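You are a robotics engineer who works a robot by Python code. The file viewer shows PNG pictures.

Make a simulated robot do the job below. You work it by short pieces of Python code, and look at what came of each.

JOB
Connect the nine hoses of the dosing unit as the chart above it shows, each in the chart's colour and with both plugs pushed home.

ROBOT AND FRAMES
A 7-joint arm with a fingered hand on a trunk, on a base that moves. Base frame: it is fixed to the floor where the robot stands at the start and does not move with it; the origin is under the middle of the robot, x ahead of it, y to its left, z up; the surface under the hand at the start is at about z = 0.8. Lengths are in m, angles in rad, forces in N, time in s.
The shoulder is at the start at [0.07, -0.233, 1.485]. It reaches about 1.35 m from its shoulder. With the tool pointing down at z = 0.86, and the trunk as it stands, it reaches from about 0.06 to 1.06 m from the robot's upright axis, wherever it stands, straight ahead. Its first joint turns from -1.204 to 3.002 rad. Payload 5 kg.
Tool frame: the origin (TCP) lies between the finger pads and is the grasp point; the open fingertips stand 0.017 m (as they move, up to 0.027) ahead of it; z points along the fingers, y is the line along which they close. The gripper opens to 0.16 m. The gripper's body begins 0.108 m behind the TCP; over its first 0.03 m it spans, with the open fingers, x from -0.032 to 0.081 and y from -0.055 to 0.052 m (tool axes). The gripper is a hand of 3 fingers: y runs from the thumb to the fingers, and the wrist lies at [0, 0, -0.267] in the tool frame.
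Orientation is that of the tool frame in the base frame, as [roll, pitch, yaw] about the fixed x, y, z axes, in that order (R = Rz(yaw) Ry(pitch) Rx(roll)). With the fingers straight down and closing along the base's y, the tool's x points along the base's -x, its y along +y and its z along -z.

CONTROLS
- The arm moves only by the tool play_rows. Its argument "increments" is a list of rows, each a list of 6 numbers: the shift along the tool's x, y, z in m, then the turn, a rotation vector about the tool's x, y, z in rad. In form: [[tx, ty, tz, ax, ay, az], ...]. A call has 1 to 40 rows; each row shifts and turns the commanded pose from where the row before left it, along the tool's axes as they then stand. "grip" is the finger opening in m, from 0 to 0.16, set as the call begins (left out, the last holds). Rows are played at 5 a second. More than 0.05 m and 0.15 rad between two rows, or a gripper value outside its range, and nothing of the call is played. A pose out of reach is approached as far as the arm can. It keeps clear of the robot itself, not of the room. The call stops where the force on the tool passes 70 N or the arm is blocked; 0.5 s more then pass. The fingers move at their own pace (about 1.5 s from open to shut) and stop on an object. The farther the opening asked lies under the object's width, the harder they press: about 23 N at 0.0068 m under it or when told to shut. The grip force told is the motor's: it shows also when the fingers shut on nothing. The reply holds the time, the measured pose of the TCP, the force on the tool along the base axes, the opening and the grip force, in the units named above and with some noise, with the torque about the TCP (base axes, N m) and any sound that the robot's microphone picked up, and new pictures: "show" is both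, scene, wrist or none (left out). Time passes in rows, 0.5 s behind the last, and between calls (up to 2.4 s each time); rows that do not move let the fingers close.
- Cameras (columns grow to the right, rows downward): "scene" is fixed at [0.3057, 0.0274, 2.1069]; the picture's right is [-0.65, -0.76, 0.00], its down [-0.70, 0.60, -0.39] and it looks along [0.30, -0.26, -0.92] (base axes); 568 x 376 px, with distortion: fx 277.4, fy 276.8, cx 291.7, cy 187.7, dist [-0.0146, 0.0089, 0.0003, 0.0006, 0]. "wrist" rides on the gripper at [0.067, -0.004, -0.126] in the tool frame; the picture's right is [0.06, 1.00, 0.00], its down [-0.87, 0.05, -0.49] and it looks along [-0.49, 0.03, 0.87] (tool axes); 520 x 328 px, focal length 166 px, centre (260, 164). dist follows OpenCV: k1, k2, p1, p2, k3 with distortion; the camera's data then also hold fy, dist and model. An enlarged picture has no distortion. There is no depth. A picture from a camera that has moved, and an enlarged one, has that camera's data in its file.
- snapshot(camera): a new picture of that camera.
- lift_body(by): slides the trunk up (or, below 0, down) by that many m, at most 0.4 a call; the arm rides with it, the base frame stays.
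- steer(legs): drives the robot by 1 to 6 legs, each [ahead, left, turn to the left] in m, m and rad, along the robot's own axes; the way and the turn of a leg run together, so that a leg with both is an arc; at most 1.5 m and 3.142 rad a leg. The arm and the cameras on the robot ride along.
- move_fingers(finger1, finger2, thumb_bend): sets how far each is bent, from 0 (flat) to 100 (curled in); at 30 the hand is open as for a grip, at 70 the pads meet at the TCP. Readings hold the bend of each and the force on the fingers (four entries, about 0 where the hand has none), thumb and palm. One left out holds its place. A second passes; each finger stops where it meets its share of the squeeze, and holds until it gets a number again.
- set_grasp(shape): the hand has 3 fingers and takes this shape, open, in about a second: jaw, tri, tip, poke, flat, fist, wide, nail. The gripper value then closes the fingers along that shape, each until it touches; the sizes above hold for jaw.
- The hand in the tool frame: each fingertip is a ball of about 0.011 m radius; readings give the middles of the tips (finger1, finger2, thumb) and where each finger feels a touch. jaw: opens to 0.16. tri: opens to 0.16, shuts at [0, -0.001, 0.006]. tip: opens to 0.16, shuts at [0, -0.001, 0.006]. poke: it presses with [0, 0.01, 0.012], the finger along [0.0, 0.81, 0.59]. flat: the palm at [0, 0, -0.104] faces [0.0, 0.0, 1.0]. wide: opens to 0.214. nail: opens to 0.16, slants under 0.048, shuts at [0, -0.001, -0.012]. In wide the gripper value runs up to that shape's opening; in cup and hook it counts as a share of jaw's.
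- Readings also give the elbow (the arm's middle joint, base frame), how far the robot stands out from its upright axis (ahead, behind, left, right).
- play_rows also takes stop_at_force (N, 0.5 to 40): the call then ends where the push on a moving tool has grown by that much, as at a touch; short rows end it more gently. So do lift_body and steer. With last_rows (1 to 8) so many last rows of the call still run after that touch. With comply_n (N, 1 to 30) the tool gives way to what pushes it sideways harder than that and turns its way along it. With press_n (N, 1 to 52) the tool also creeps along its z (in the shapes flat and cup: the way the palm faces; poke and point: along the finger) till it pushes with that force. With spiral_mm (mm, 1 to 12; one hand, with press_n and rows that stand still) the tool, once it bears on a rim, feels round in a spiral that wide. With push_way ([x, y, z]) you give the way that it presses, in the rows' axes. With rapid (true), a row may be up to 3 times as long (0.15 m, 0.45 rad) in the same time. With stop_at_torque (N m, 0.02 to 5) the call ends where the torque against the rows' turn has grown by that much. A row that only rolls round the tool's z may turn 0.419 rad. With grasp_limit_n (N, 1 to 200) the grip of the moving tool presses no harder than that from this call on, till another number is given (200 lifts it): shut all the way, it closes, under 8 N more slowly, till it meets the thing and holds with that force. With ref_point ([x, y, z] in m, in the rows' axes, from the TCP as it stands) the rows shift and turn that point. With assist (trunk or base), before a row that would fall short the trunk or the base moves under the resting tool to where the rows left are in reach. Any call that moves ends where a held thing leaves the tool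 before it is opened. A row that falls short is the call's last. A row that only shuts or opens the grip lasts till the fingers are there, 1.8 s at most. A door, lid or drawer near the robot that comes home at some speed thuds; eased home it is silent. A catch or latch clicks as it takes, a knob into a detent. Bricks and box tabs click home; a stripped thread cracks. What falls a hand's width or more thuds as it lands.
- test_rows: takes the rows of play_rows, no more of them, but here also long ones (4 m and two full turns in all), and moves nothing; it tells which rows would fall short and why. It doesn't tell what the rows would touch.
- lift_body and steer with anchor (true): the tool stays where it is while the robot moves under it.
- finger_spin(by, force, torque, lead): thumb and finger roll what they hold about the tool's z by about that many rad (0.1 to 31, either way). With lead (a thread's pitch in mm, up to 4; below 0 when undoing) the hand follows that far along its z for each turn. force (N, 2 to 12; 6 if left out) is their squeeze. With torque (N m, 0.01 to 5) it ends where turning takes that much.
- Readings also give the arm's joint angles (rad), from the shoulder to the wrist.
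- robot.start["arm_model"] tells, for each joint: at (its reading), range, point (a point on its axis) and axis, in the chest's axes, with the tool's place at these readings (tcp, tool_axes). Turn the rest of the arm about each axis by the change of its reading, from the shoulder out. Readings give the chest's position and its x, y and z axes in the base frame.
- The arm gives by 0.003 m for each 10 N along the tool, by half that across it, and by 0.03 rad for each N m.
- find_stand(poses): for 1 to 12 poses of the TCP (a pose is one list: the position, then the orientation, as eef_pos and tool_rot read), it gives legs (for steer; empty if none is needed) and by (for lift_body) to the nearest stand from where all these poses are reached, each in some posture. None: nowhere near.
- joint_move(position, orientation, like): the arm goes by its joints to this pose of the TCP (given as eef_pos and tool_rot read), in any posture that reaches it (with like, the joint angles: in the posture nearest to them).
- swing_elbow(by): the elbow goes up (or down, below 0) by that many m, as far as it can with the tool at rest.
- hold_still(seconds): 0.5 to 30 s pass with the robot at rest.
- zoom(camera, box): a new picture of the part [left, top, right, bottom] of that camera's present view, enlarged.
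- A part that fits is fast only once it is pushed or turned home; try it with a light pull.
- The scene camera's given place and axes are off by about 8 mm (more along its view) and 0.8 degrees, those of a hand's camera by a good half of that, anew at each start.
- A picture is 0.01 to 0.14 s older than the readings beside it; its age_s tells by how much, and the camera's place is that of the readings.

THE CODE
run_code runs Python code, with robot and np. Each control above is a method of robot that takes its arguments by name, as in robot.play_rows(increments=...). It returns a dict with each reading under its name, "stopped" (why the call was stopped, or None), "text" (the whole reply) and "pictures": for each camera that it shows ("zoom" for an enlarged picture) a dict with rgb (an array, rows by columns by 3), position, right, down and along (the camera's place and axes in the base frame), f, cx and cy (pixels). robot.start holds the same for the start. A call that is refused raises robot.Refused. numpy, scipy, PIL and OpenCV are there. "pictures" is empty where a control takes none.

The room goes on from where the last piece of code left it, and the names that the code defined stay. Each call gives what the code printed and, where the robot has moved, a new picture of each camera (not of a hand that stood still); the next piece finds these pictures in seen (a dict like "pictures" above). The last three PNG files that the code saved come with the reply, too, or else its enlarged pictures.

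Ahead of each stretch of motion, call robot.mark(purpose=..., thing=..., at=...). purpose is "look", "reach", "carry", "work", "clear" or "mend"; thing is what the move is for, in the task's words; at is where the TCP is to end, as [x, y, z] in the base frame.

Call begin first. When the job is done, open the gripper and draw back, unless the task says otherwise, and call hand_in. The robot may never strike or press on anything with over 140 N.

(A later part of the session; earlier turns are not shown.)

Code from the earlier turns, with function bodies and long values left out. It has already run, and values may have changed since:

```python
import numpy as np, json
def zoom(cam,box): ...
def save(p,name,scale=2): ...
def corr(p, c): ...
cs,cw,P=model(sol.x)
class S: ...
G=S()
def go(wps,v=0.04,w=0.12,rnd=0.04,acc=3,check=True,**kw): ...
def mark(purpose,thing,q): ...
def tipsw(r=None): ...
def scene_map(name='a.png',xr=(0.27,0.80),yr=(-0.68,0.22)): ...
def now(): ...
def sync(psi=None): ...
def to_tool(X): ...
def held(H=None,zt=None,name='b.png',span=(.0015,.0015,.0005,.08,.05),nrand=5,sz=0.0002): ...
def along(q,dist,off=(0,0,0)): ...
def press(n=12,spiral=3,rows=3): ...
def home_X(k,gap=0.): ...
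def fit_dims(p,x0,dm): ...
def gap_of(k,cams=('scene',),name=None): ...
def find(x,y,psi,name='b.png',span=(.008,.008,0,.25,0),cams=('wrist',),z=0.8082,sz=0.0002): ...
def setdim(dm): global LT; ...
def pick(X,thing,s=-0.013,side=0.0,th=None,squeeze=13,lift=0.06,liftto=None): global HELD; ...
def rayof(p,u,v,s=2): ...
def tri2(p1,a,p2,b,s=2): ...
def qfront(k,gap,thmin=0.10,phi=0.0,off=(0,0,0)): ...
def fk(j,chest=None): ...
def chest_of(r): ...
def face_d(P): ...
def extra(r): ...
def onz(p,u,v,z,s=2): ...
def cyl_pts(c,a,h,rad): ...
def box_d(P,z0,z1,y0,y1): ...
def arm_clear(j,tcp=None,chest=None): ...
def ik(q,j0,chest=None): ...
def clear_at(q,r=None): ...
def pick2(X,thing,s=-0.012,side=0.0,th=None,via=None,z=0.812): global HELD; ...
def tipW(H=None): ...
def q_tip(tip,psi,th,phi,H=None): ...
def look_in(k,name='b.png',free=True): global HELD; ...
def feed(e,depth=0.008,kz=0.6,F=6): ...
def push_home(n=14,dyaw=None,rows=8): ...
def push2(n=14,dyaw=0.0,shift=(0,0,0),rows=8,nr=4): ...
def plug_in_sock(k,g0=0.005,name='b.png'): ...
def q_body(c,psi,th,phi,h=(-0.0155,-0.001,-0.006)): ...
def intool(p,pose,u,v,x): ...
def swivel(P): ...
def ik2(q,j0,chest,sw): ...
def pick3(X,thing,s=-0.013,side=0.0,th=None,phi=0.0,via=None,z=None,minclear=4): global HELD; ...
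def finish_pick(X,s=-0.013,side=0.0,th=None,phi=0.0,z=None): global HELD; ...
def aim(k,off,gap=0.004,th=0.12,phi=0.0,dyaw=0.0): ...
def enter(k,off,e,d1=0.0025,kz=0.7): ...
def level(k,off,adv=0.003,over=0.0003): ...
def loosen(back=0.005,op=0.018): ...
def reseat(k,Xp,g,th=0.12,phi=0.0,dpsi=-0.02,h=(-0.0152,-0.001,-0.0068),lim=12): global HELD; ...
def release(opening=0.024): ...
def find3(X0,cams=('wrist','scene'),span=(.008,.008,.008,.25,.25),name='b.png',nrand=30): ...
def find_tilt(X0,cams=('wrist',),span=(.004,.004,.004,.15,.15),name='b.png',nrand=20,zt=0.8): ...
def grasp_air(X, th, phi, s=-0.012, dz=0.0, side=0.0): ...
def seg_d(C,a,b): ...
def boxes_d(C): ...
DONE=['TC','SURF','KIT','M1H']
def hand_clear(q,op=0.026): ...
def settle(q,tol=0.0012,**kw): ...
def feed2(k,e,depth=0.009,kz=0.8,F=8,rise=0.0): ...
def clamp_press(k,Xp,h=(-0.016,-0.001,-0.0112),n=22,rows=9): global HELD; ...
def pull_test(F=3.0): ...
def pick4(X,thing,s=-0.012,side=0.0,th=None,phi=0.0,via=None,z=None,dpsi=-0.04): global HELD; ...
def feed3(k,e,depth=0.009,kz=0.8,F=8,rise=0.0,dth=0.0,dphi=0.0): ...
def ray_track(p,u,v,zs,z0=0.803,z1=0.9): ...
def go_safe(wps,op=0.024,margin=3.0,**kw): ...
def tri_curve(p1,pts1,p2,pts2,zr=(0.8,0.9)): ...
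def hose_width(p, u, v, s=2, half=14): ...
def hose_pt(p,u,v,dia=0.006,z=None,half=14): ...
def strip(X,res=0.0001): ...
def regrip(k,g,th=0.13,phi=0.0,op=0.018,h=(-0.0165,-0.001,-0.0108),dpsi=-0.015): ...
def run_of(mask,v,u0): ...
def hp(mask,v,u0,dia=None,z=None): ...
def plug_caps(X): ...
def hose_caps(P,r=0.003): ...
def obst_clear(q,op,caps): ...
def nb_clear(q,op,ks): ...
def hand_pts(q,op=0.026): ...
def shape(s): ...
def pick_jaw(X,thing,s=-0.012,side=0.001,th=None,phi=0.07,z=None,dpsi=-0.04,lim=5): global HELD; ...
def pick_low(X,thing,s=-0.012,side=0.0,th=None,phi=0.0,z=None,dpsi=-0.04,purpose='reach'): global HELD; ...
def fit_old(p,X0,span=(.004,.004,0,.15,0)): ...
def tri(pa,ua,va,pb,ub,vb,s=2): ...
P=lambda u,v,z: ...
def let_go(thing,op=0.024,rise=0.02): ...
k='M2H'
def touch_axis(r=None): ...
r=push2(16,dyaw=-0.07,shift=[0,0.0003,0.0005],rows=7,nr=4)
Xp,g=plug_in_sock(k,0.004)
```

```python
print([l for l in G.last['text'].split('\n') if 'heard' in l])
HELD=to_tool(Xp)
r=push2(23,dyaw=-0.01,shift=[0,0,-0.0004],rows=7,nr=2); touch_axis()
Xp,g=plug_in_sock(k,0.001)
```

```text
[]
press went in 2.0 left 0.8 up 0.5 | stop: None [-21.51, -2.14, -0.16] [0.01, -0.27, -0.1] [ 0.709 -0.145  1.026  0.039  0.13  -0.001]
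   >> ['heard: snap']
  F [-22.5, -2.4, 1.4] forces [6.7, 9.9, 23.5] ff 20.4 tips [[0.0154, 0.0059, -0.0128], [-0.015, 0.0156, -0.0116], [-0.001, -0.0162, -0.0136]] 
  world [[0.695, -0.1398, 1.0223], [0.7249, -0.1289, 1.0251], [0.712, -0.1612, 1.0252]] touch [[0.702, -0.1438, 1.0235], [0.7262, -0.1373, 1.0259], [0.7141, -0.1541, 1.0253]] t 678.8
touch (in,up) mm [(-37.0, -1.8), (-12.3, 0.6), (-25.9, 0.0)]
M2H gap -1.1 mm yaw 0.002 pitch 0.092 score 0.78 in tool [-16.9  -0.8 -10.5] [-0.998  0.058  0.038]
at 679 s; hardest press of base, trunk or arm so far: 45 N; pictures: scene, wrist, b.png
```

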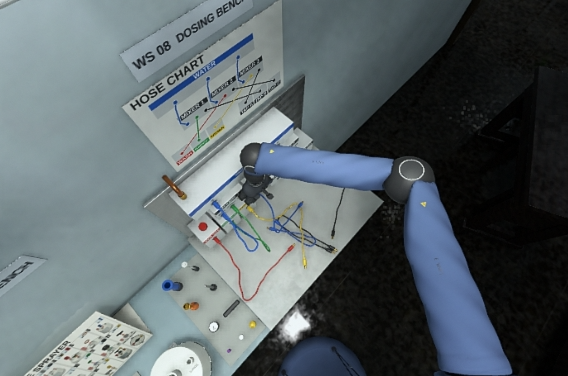

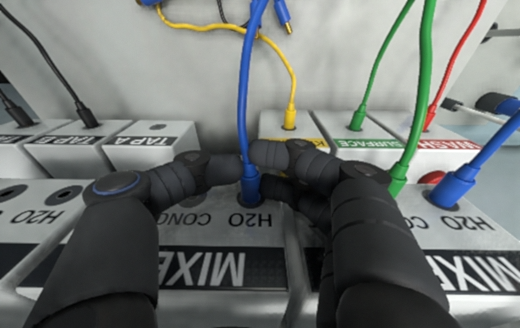

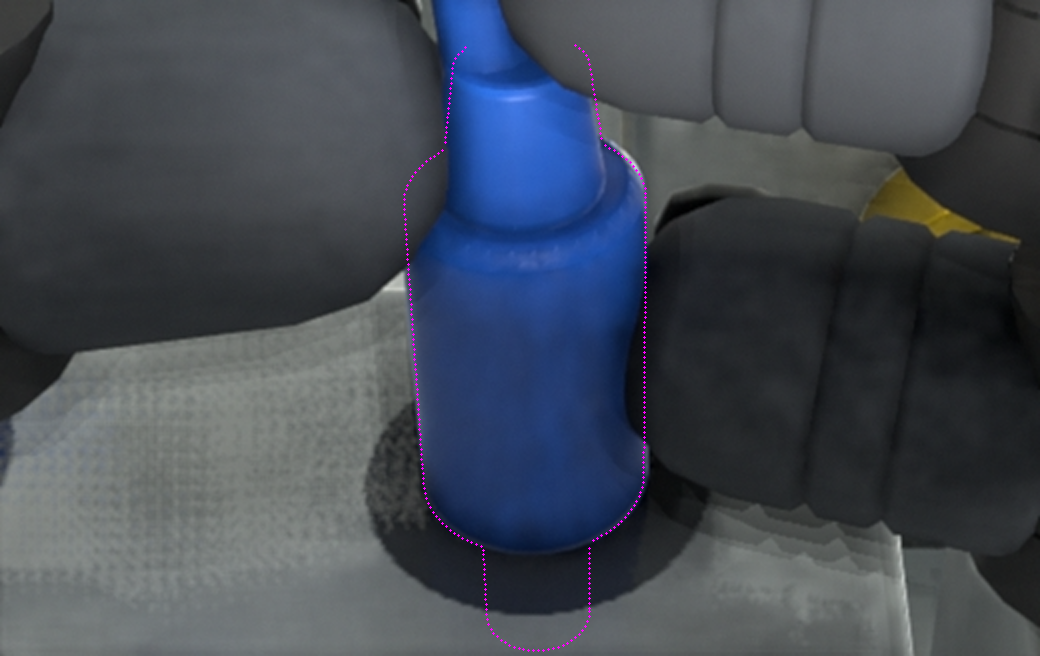

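```python
pull_test(4.0); DONE.append(k)
sync(); q0=G.q.copy()
mark('clear','blue hose',along(q0,-0.04,(0,-0.06,0.04)))
release(0.022)
Xp,g=plug_in_sock(k,0.0)
tv=scene_map('a.png',xr=(0.27,0.78),yr=(-0.68,-0.05))
```

```text
pull: hand moved 0.7 mm, pull 0.4 N [ 0.69 -3.21 -2.82]
M2H gap -0.3 mm yaw -0.016 pitch 0.083 score 0.93 in tool [-17.7  -1.7  -9.7] [-0.998  0.037  0.046]
at 682 s; hardest press of base, trunk or arm so far: 45 N; pictures: scene, wrist, b.png, a.png
```

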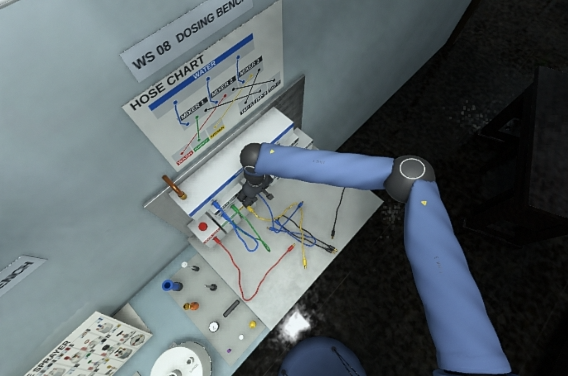

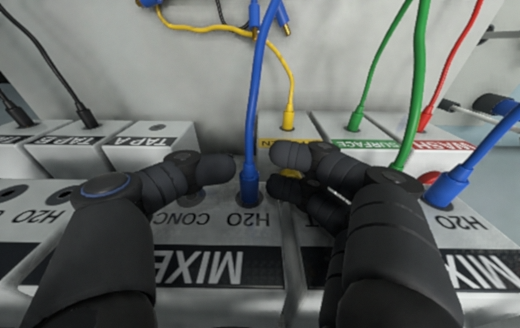

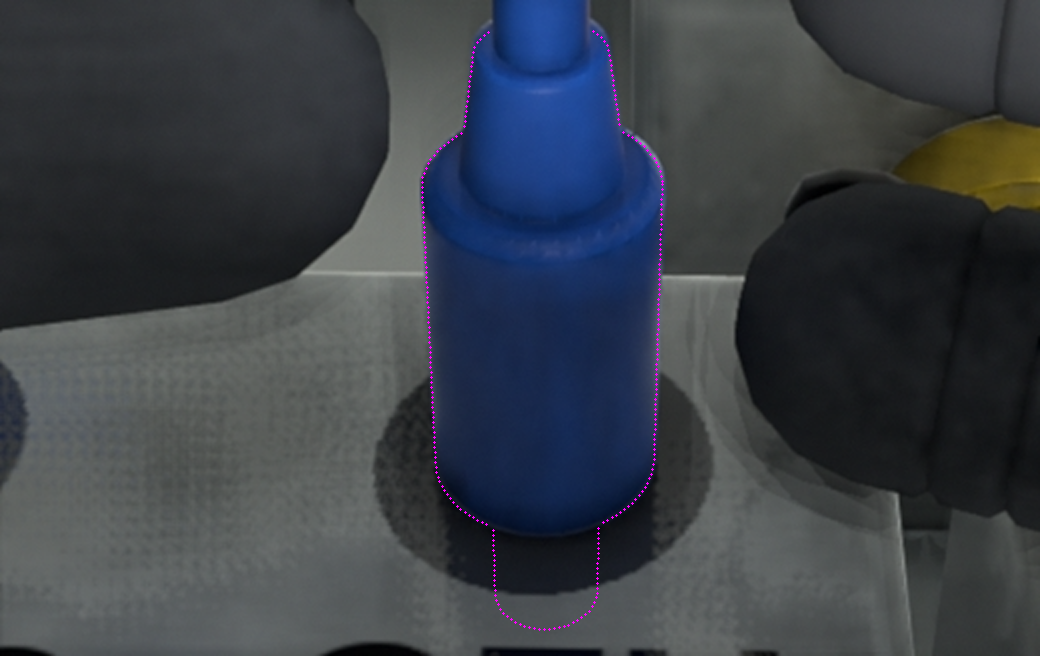

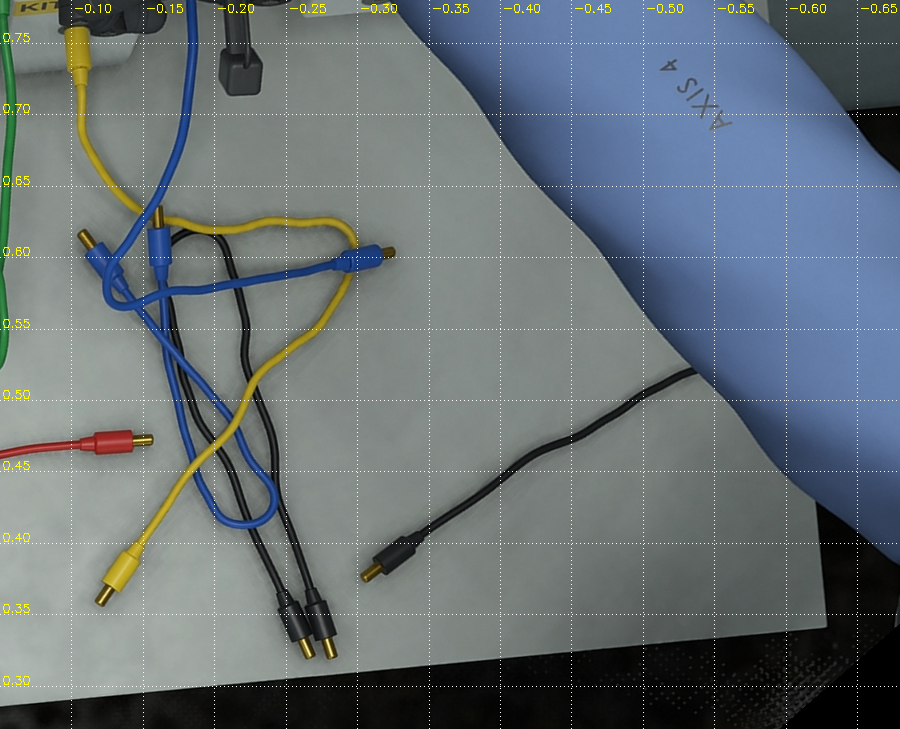

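```python
XT,s=find_tilt([0.596,-0.303,0.817,-1.42,-0.5],cams=('scene',),name='c.png')
sync(); q0=G.q.copy()
hq=np.r_[XT[0]-0.002,XT[1]+0.004,0.862,XT[3],-0.25,0.0]
mark('reach','blue hose',hq)
r=go_safe([along(q0,-0.008,(0,0,0.03)),np.r_[0.665,-0.21,1.06,-0.1,0.1,0],np.r_[0.605,-0.30,0.98,-1.0,-0.05,0],hq+[0,0,0.03,0,0.05,0],hq],op=0.024,margin=1.5,v=0.03,w=0.13,rnd=0.03,grasp_limit_n=200); sync()
XT,s=find_tilt(XT)
```

```text
plug [ 0.5981 -0.3013  0.8121 -1.2982 -0.3402] score 0.97 tip [ 0.6049 -0.3256  0.8031]
least room unit 4.0 at row 0 of 16
t 685.3 pos [0.5951, -0.2978, 0.8473] F [-0.2, -0.4, -0.5] open 0.0214 ff 0.1 stop None j [1.213, 0.873, -1.662, 1.168, -1.131, 0.173, 1.581]
   pinch [ 0.5958 -0.3007  0.8589 -1.2977 -0.248   0.0083] off mm [-0.2 -3.3 -3.1] rot mrad [ 0.3 -8.6  0.5]
plug [ 0.5982 -0.3002  0.8122 -1.2976 -0.3356] score 0.83 tip [ 0.6051 -0.3245  0.8033]
at 685 s; hardest press of base, trunk or arm so far: 45 N; pictures: scene, wrist, c.png, b.png
```

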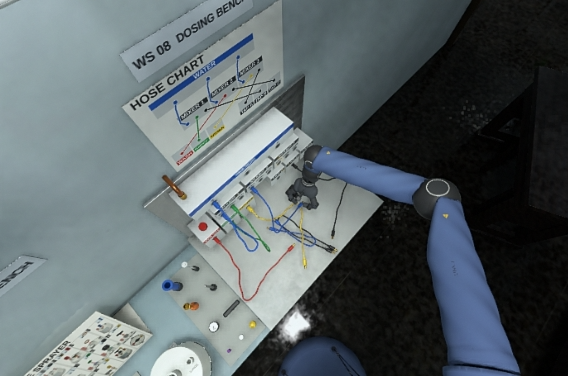

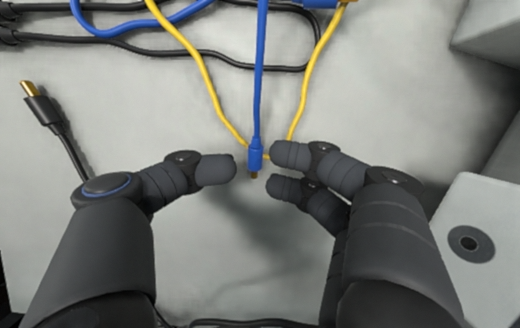

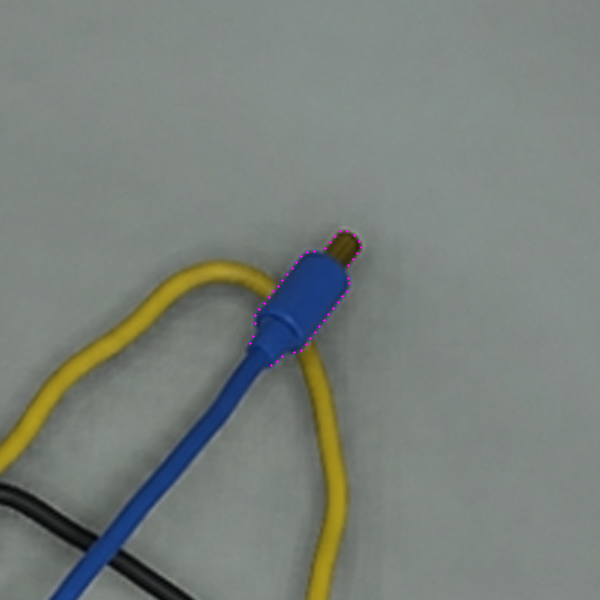

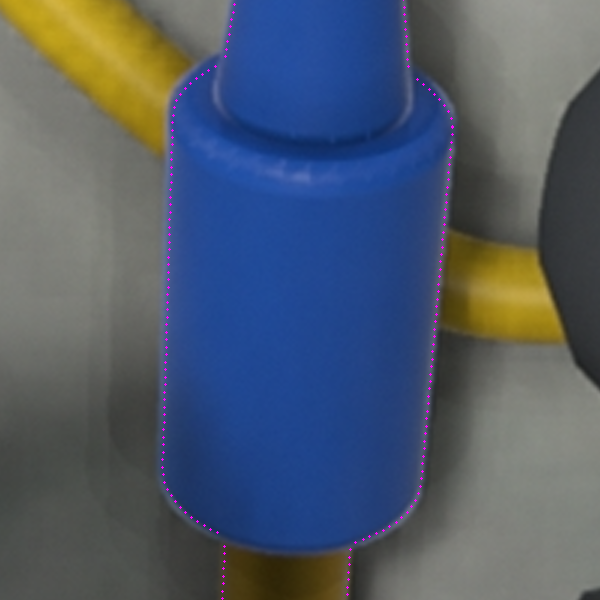

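```python
Xs=XT.copy(); Xs[2]=0.8135; Xs[4]=-0.4
pick_low(Xs,'blue hose',s=-0.0135,side=0.0,dpsi=-0.03,th=-0.18,phi=0.02,z=0.8195)
print([None if c is None else (np.array(c)*1000).round(1) for c in G.last['touch']])
```

```text
t 686.8 pos [0.5961, -0.2856, 0.8196] F [0.2, -0.8, 0.5] open 0.0214 ff 0.1 stop None j [1.18, 0.859, -1.658, 1.196, -1.084, 0.077, 1.644]
   pinch [ 0.5964 -0.2878  0.8314 -1.3265 -0.181   0.0212] off mm [ 1.8 -0.6 -3.1] rot mrad [ 1.3 -1.   1.1]
t 688.3 pos [0.5946, -0.2844, 0.8063] F [-0.1, 1.1, 1.5] open 0.0224 ff 0.1 stop stopped in row 4: the force on the tool changed by as much as was asked; the commanded pose now lies on the row's line, as far along as the tool got j [1.162, 0.85, -1.656, 1.18, -1.07, 0.073, 1.635]
   pinch [ 0.5949 -0.2866  0.8181 -1.3245 -0.181   0.0212] off mm [0. 0. 0.] rot mrad [0. 0. 0.]
before closing [-14.6   0.6  -8.9]
  F [0.0, 0.0, 1.4] forces [0.1, 0.3, 0.2] ff 0.0 tips [[0.0154, 0.0065, -0.0118], [-0.0152, 0.0167, -0.0118], [0.0003, -0.0188, -0.0128]] 
  world [[0.5974, -0.2713, 0.8201], [0.6148, -0.2979, 0.8148], [0.5766, -0.292, 0.8178]] touch [] t 689.8
held [ 0.5984 -0.3055  0.8136 -1.651  -0.5715] score 0.78 in tool mm [-19.7  -1.  -10.2] [-0.879 -0.283  0.384]
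Traceback (most recent call last):
  File "code267", line 4, in <module>
    print([None if c is None else (np.array(c)*1000).round(1) for c in G.last['touch']])
                                                                       ~~~~~~^^^^^^^^^
KeyError: 'touch'
at 691 s; hardest press of base, trunk or arm so far: 45 N; pictures: scene, wrist, b.png
```

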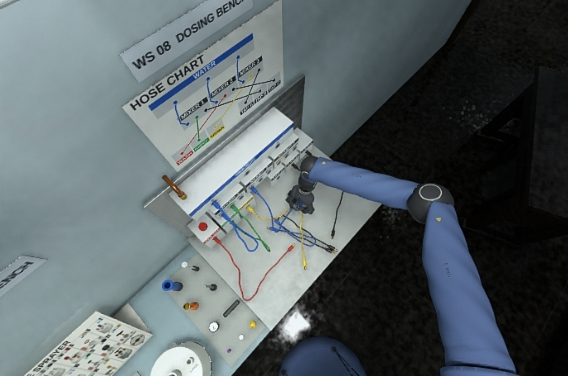

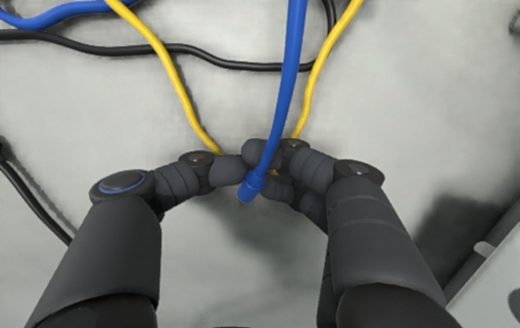

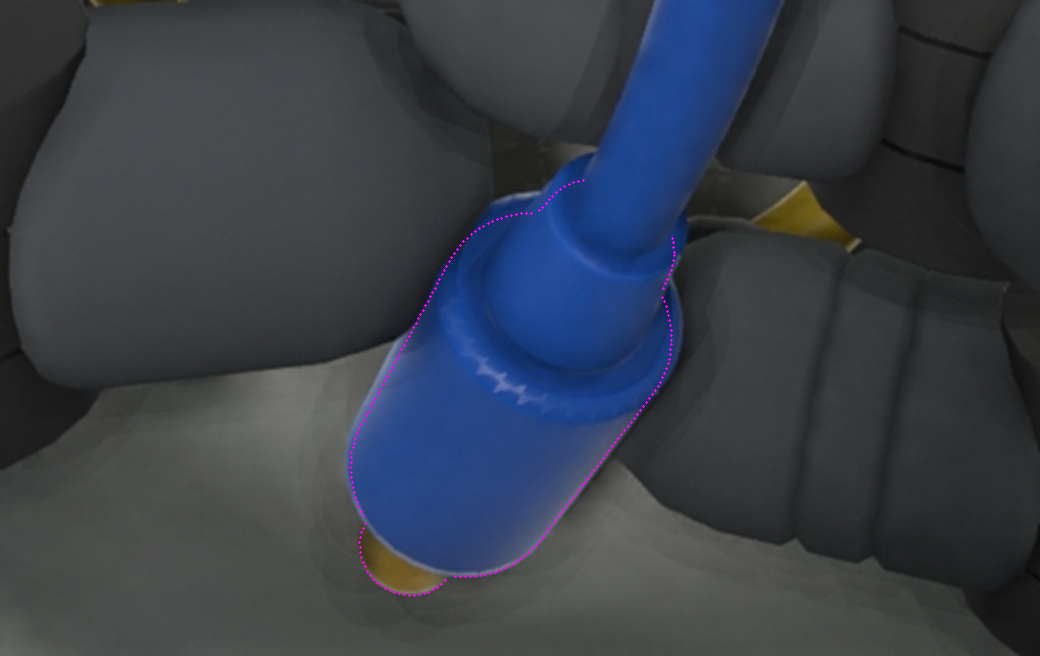

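```python
mark('mend','blue hose',G.q+[0,0,0.006,0,0,0])
r=robot.play_rows(increments=[[0]*6]*3+[[0,0,-0.003,0,0,0],[0,0,-0.003,0,0,0]],grip=0.024); G.last=r; sync(); print(G.q.round(4))
for p0 in(-0.4,-0.6,-0.8):
    X0=np.array([0.598,-0.302,0.8035-0.027*np.sin(p0),-1.35,p0])
    XT,s=find_tilt(X0,cams=('wrist',),name='b.png',nrand=8)
```

```text
[ 0.5939 -0.2877  0.8245 -1.3254 -0.1822  0.0222]
plug [ 0.5966 -0.302   0.8164 -1.3338 -0.5183] score 0.86 tip [ 0.6021 -0.3246  0.8032]
plug [ 0.5966 -0.302   0.8165 -1.3334 -0.5215] score 0.87 tip [ 0.6021 -0.3245  0.8032]
plug [ 0.5966 -0.3019  0.8168 -1.3356 -0.5332] score 0.88 tip [ 0.6019 -0.3243  0.8032]
at 693 s; hardest press of base, trunk or arm so far: 45 N; pictures: scene, wrist, b.png
```

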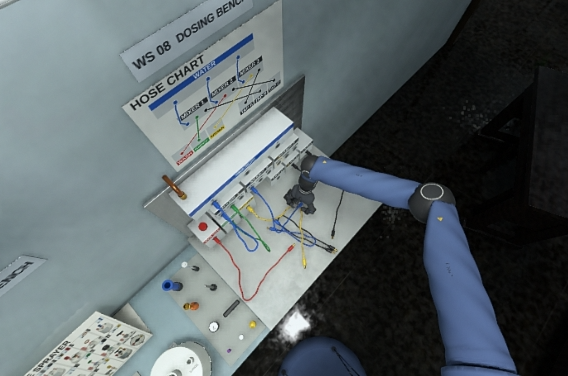

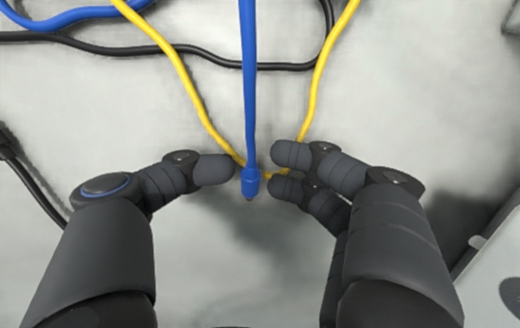

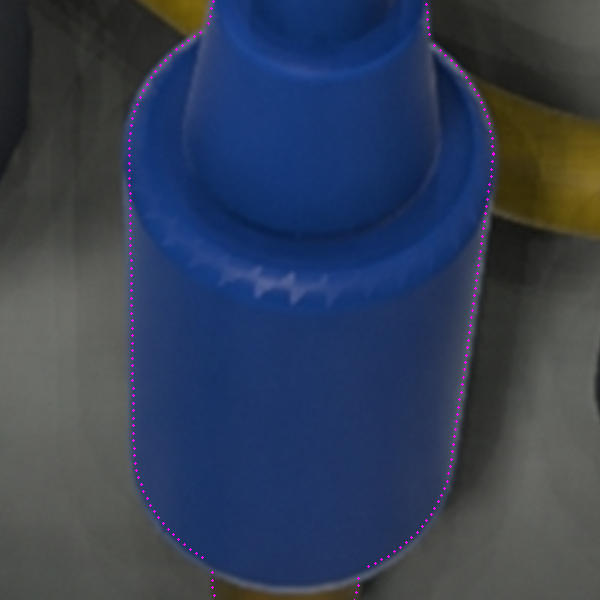

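```python
XT[4]=-0.56; XT[2]=0.8178
gq=grasp_air(XT,-0.44,0.02,s=-0.0115,dz=0.0015,side=0.0005); gq[3]-=0.02; print(gq.round(4),hand_clear(gq),clear_at(gq))
sync(); mark('reach','blue hose',gq)
r=go([gq],v=0.006,w=0.07,acc=2); extra(r); settle(gq)
r=robot.play_rows(increments=[[0]*6]*5,grip=0.0,grasp_limit_n=6); G.last=r; tipsw(); extra(r)
print([None if c is None else (np.array(c)*1000).round(1) for c in G.last.get('touch',[])])
HELD=to_tool(XT); HELD,sc=held(HELD,span=(.003,.003,.001,.2,.1),nrand=10,sz=0.001)
```

```text
[ 0.5949 -0.2929  0.8253 -1.3681 -0.44    0.02  ] {'unit': 71.4, 'table': 7.9, 'rods': 499.7, 'plug TB': 82.4} {'j5': np.float64(100.2), 'fore': np.float64(123.3), 'l56': np.float64(103.6), 'j6': np.float64(100.1), 'l7': np.float64(109.2)}
t 694.8 pos [0.5967, -0.2885, 0.8132] F [0.4, 0.0, -0.1] open 0.0245 ff 0.0 stop None j [1.126, 0.831, -1.6, 0.995, -1.108, 0.375, 1.513]
   pinch [ 0.5975 -0.2935  0.8241 -1.3697 -0.4361  0.0196] off mm [ 2.6 -0.7 -1.2] rot mrad [-3.9 -0.4 -1.7]
settled, off [-1.6 -0.4 -0.9]
  F [0.3, 0.2, 0.0] forces [1.6, 3.4, 5.2] ff 6.0 tips [[0.0151, 0.0132, -0.0116], [-0.0151, 0.0148, -0.0109], [-0.0005, -0.0193, -0.0134]] 
  world [[0.6044, -0.2767, 0.8298], [0.6116, -0.3029, 0.8165], [0.5756, -0.2978, 0.8243]] touch [[0.5959, -0.28, 0.8297], [0.6027, -0.304, 0.8164], [0.5855, -0.2956, 0.8228]] t 697.0
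[array([ 13.7,   4.2, -12.3]), array([-14.5,   5.9, -10.7]), array([ -1.1,  -9.2, -11.8])]
held [ 0.5936 -0.3023  0.8187 -1.4384 -0.5251] score 0.93 in tool mm [-10.7  -2.  -10.6] [-0.994 -0.069  0.09 ]
at 702 s; hardest press of base, trunk or arm so far: 45 N; pictures: scene, wrist, b.png
```

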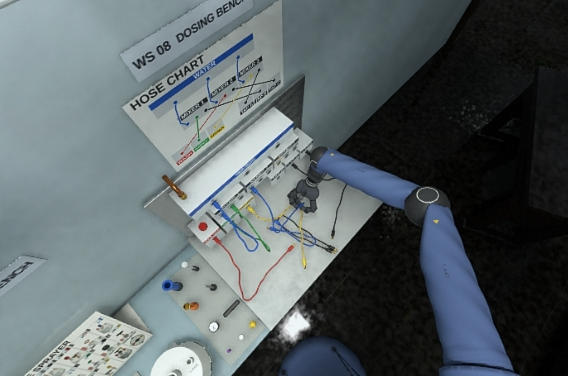

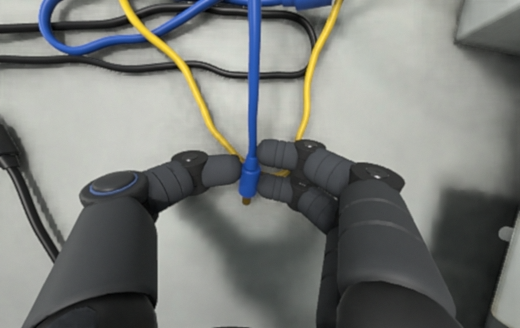

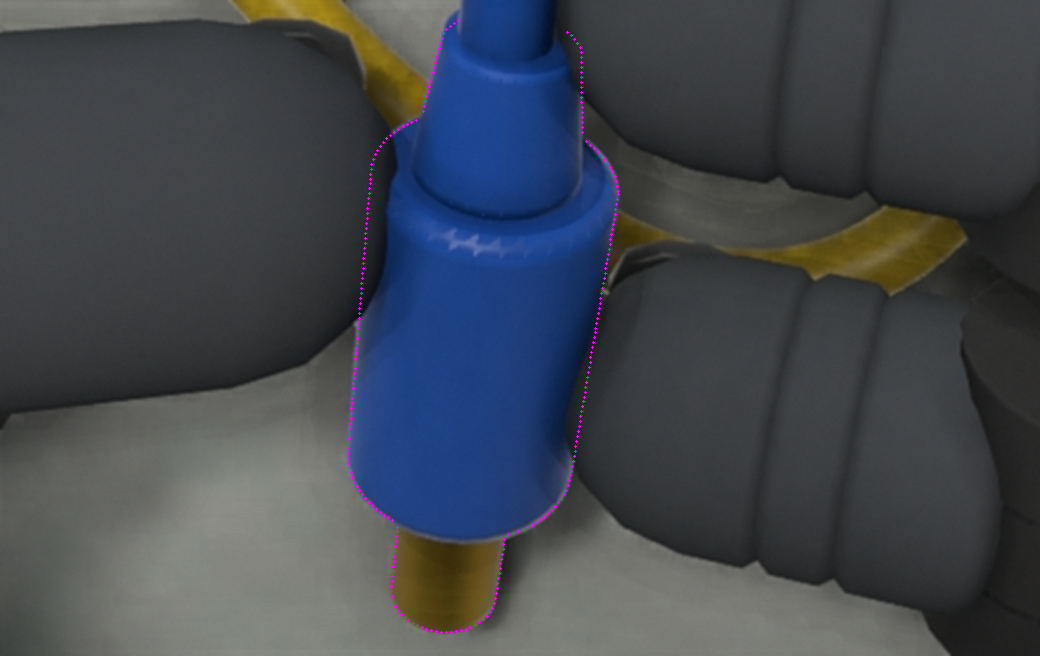

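```python
k='W2'; sync(); q0=G.q.copy()
qf=qfront(k,0.018,0.02,0.0); print(qf.round(4))
mark('carry','blue hose',qf)
r=go([q0+[0,0,0.012,0,0,0]],v=0.008,acc=2,grip=0.0,grasp_limit_n=14,check=False); extra(r); tipsw()
r=go_safe([np.r_[0.598,-0.295,0.90,-1.2,-0.33,0],np.r_[0.61,-0.265,1.08,-0.35,-0.02,0],np.r_[0.645,-0.17,1.17,0.1,0.04,0],qf],op=0.012,v=0.03,w=0.12,rnd=0.05); tipsw()
OFF,e,inl=look_in(k,free=False)
print([None if c is None else (np.array(c)*1000).round(1) for c in G.last.get('touch',[])])
```

```text
[ 0.682  -0.149   1.1729  0.164   0.0908  0.    ]
t 706.7 pos [0.5931, -0.2874, 0.8243] F [0.1, -0.9, -0.2] open 0.0075 ff 13.5 stop None j [1.133, 0.848, -1.59, 1.026, -1.117, 0.363, 1.525]
   pinch [ 0.5939 -0.2924  0.8352 -1.3693 -0.4341  0.0187] off mm [ 0.4  0.6 -1.3] rot mrad [-0.3  0.4  0.7]
  F [0.1, -0.9, -0.2] forces [4.7, 7.4, 13.5] ff 13.5 tips [[0.0153, 0.0119, -0.0116], [-0.0153, 0.0149, -0.0107], [-0.0001, -0.0171, -0.0132]] 
  world [[0.6026, -0.2763, 0.8415], [0.6113, -0.3024, 0.8279], [0.5773, -0.2964, 0.8359]] touch [[0.5966, -0.2806, 0.8401], [0.6016, -0.303, 0.8277], [0.5863, -0.2947, 0.8354]] t 706.7
least room unit 30.5 at row 17 of 18
t 712.3 pos [0.6835, -0.148, 1.1574] F [0.0, -0.7, 0.5] open 0.0073 ff 14.2 stop None j [1.815, 0.717, -1.991, 1.504, -1.255, 0.15, 0.62]
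   pinch [ 0.6825 -0.1482  1.1694  0.1599  0.081   0.0036] off mm [ 0.4  0.8 -3.5] rot mrad [ 2.  10.2 -4.1]
  F [0.0, -0.7, 0.5] forces [4.3, 7.7, 13.3] ff 14.2 tips [[0.0148, 0.0135, -0.0109], [-0.0153, 0.0149, -0.0107], [-0.0001, -0.0171, -0.0132]] 
  world [[0.6659, -0.1372, 1.1671], [0.6953, -0.131, 1.1694], [0.6853, -0.1651, 1.1705]] touch [[0.6706, -0.1453, 1.1688], [0.6948, -0.14, 1.1696], [0.6843, -0.1556, 1.1696]] t 712.3
held [ 0.692  -0.1497  1.1721  0.0631  0.0013] score 0.90 in tool mm [-11.   -1.6 -10.8] [-0.992 -0.097  0.08 ]
tip rel socket mm: in -19.0 left -1.3 up -0.3 | yaw -0.032 pitch 0.001
socket seen: left -0.8 up 0.0  r 12.1 inl 1.00
  tip rel SEEN socket: in -19.0 left -0.5 up -0.3
[array([ 11.3,   4.8, -12.3]), array([-13.4,   6.1, -11.1]), array([ -0.6,  -7.6, -12.2])]
at 721 s; hardest press of base, trunk or arm so far: 45 N; pictures: scene, wrist, b.png
```

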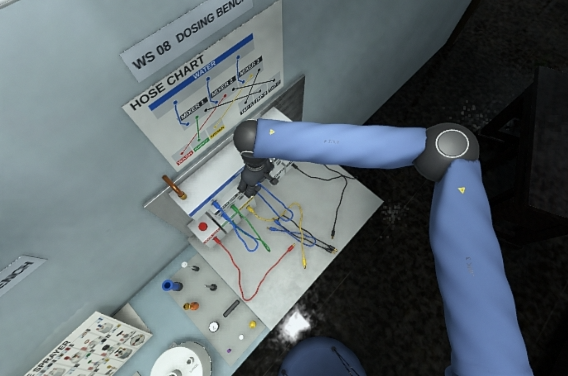

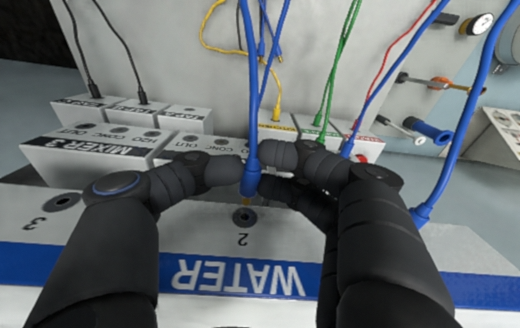

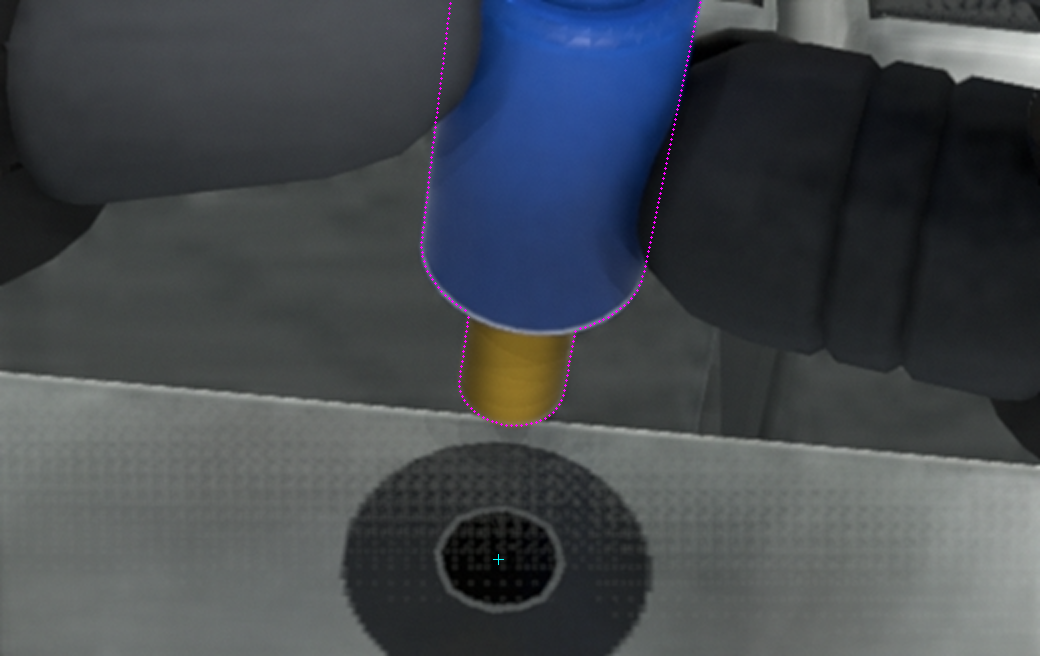

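```python
HELD=(HELD[0]+np.array([0.0006,0,-0.0008]),HELD[1])
mark('work','blue hose',qfront(k,-0.014,0.02,0.0))
OFF,e,inl=aim(k,OFF,0.005,0.085,0.0,dyaw=-0.015)
d=feed3(k,e,depth=0.010,kz=0.6,F=9,rise=0.001)
Xp,g=plug_in_sock(k,max(0.014-d,0.002))
```

```text
aim [ 0.6954 -0.1486  1.1719  0.1769  0.085   0.    ] plug pitch 0.004 {'j5': np.float64(248.0), 'fore': np.float64(249.9), 'l56': np.float64(199.1), 'j6': np.float64(162.0), 'l7': np.float64(103.8)}
t 723.0 pos [0.6988, -0.1477, 1.1585] F [-0.3, 0.2, -1.2] open 0.0072 ff 14.0 stop None j [1.81, 0.696, -1.991, 1.47, -1.25, 0.148, 0.588]
   pinch [ 0.6977 -0.1479  1.1704  0.1773  0.093  -0.0036] off mm [ 2.4  0.7 -1.4] rot mrad [-2.1 -8.5  0.4]
held [ 0.7079 -0.1464  1.1717  0.0792  0.0001] score 0.89 in tool mm [-10.6  -1.5 -11.4] [-0.991 -0.1    0.092]
tip rel socket mm: in -2.8 left 0.9 up -0.7 | yaw -0.016 pitch 0.000
socket seen: left 0.6 up -0.3  r 12.0 inl 0.86
  tip rel SEEN socket: in -2.8 left 0.3 up -0.4
t 733.9 pos [0.7111, -0.1456, 1.1593] F [-2.1, -0.3, 0.6] open 0.0073 ff 13.7 stop stopped in row 7: the force on the tool changed by as much as was asked; the commanded pose now lies on the row's line, as far along as the tool got j [1.817, 0.675, -2.011, 1.435, -1.236, 0.168, 0.576]
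   pinch [ 0.71   -0.1457  1.1712  0.176   0.094  -0.0066] off mm [0. 0. 0.] rot mrad [0. 0. 0.]
  F [-2.1, -0.3, 0.6] forces [4.0, 7.9, 15.2] ff 13.7 tips [[0.0148, 0.0135, -0.0109], [-0.0153, 0.0139, -0.0117], [-0.0001, -0.0171, -0.0132]] 
  world [[0.6932, -0.135, 1.1687], [0.7226, -0.1294, 1.1723], [0.713, -0.1626, 1.1726]] touch [[0.6973, -0.143, 1.1696], [0.7231, -0.1376, 1.1716], [0.7114, -0.153, 1.1716]] t 733.9
fed: tip in 9.6 left -0.2 up 0.9
W2 gap 3.4 mm yaw -0.017 pitch 0.048 score 0.91 in tool [-11.5  -1.6 -10.4] [-0.994 -0.099  0.046]
at 734 s; hardest press of base, trunk or arm so far: 45 N; pictures: scene, wrist, b.png
```

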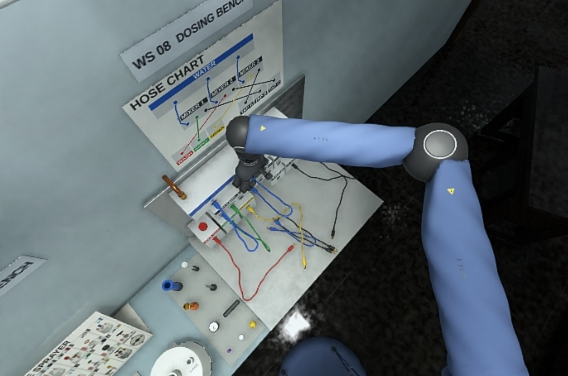

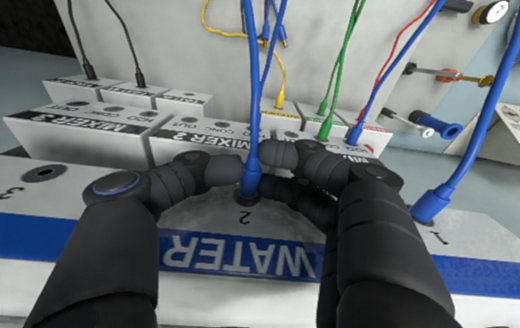

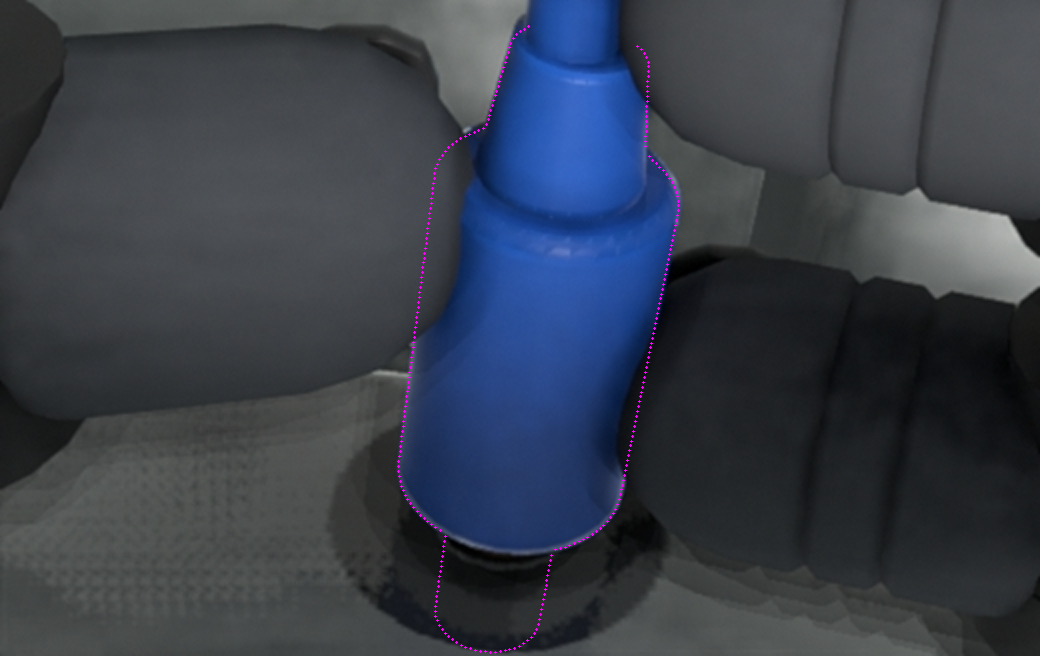

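```python
Xp,g=regrip(k,g,th=0.07,phi=0.0,dpsi=-0.04)
snap,g=clamp_press(k,Xp); print(snap,g)
```

```text
regrip [ 0.7048 -0.1464  1.1725  0.0552  0.07    0.    ] room at home {'unit': 0.8}
t 736.1 pos [0.7053, -0.1484, 1.1586] F [1.0, 0.5, -0.5] open 0.0178 ff 0.0 stop None j [1.806, 0.674, -1.993, 1.424, -1.269, 0.173, 0.686]
   pinch [ 0.7045 -0.1485  1.1706  0.0586  0.069   0.0006] off mm [ 0.4 -2.  -1.9] rot mrad [0.5 1.  3.4]
W2 gap 3.5 mm yaw -0.008 pitch 0.042 score 0.92 in tool [-16.    0.3 -11. ] [-0.999  0.029  0.028]
adjust [-0.   1.3  0. ]
  F [0.0, -1.8, 0.3] forces [2.9, 7.5, 17.2] ff 20.2 tips [[0.0154, 0.0068, -0.0114], [-0.0143, 0.0156, -0.0128], [0.0, -0.0167, -0.013]] 
  world [[0.6889, -0.1404, 1.169], [0.7179, -0.1299, 1.1725], [0.7055, -0.163, 1.1716]] touch [[0.6963, -0.1439, 1.17], [0.7205, -0.1375, 1.1702], [0.7087, -0.1553, 1.171]] t 738.1
press went in 3.6 left -0.6 up 0.4 | stop: None [-14.71, -2.18, 1.33] [-0.01, -0.26, -0.1] [ 0.708 -0.147  1.173  0.057  0.073  0.002]
   >> ['heard: snap']
  F [-20.7, -2.2, 2.2] forces [7.6, 9.5, 22.7] ff 19.4 tips [[0.0154, 0.0068, -0.0114], [-0.0143, 0.0156, -0.0128], [-0.0001, -0.0165, -0.014]] 
  world [[0.694, -0.14, 1.1687], [0.723, -0.1295, 1.1724], [0.7106, -0.1624, 1.1724]] touch [[0.7001, -0.1438, 1.1697], [0.7253, -0.137, 1.1708], [0.7136, -0.1543, 1.1709]] t 740.1
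W2 gap -0.2 mm yaw 0.018 pitch 0.091 score 0.82 in tool [-16.8  -0.7  -9.1] [-0.998  0.056 -0.018]
True -0.00015978426742348223
at 740 s; hardest press of base, trunk or arm so far: 45 N; pictures: scene, wrist, b.png
```

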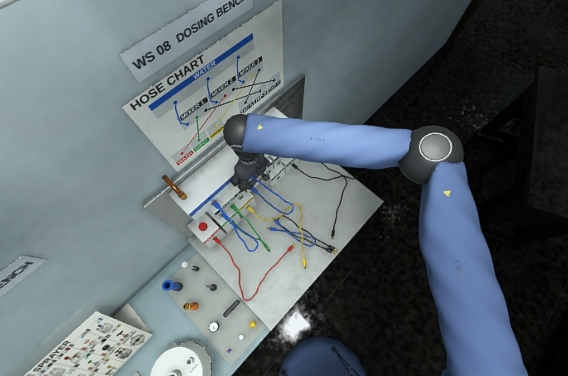

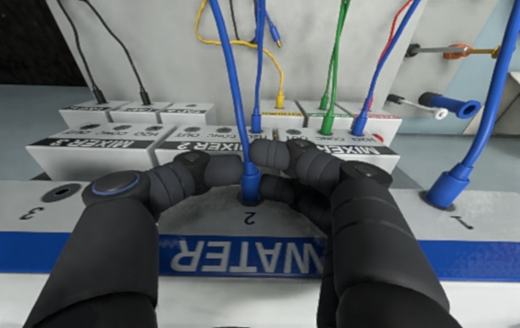

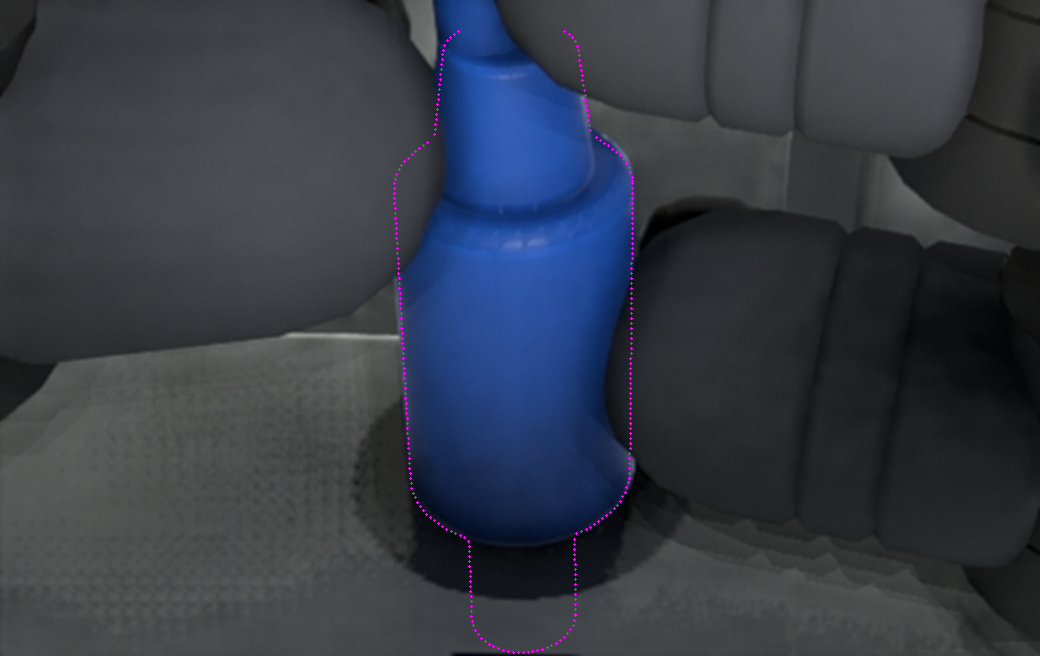

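```python
pull_test(6.0); DONE.append(k)
sync(); q0=G.q.copy()
mark('clear','blue hose',along(q0,-0.04,(0,-0.08,0.03)))
release(0.022)
Xp,g=plug_in_sock(k,0.0)
pz=zoom('scene',[262,195,322,255]); save(pz,'c.png',2); pzc=corr(pz,cs)
XBb,s=find3([0.607,-0.16,0.816,0.0,0.1],cams=('scene',),span=(.003,.003,0.004,.1,.15),nrand=15,name='a.png')
```

```text
pull: hand moved 0.6 mm, pull 3.9 N [ 4.11 -1.7  -0.22]
W2 gap -0.2 mm yaw 0.014 pitch 0.041 score 0.93 in tool [-16.6  -1.   -9.9] [-0.998  0.05   0.03 ]
plug [ 0.605  -0.1585  0.8221  0.1156  0.1185] score 0.89 tip [ 0.6314 -0.1554  0.8253]
at 743 s; hardest press of base, trunk or arm so far: 45 N; pictures: scene, wrist, b.png, c.png, a.png
```

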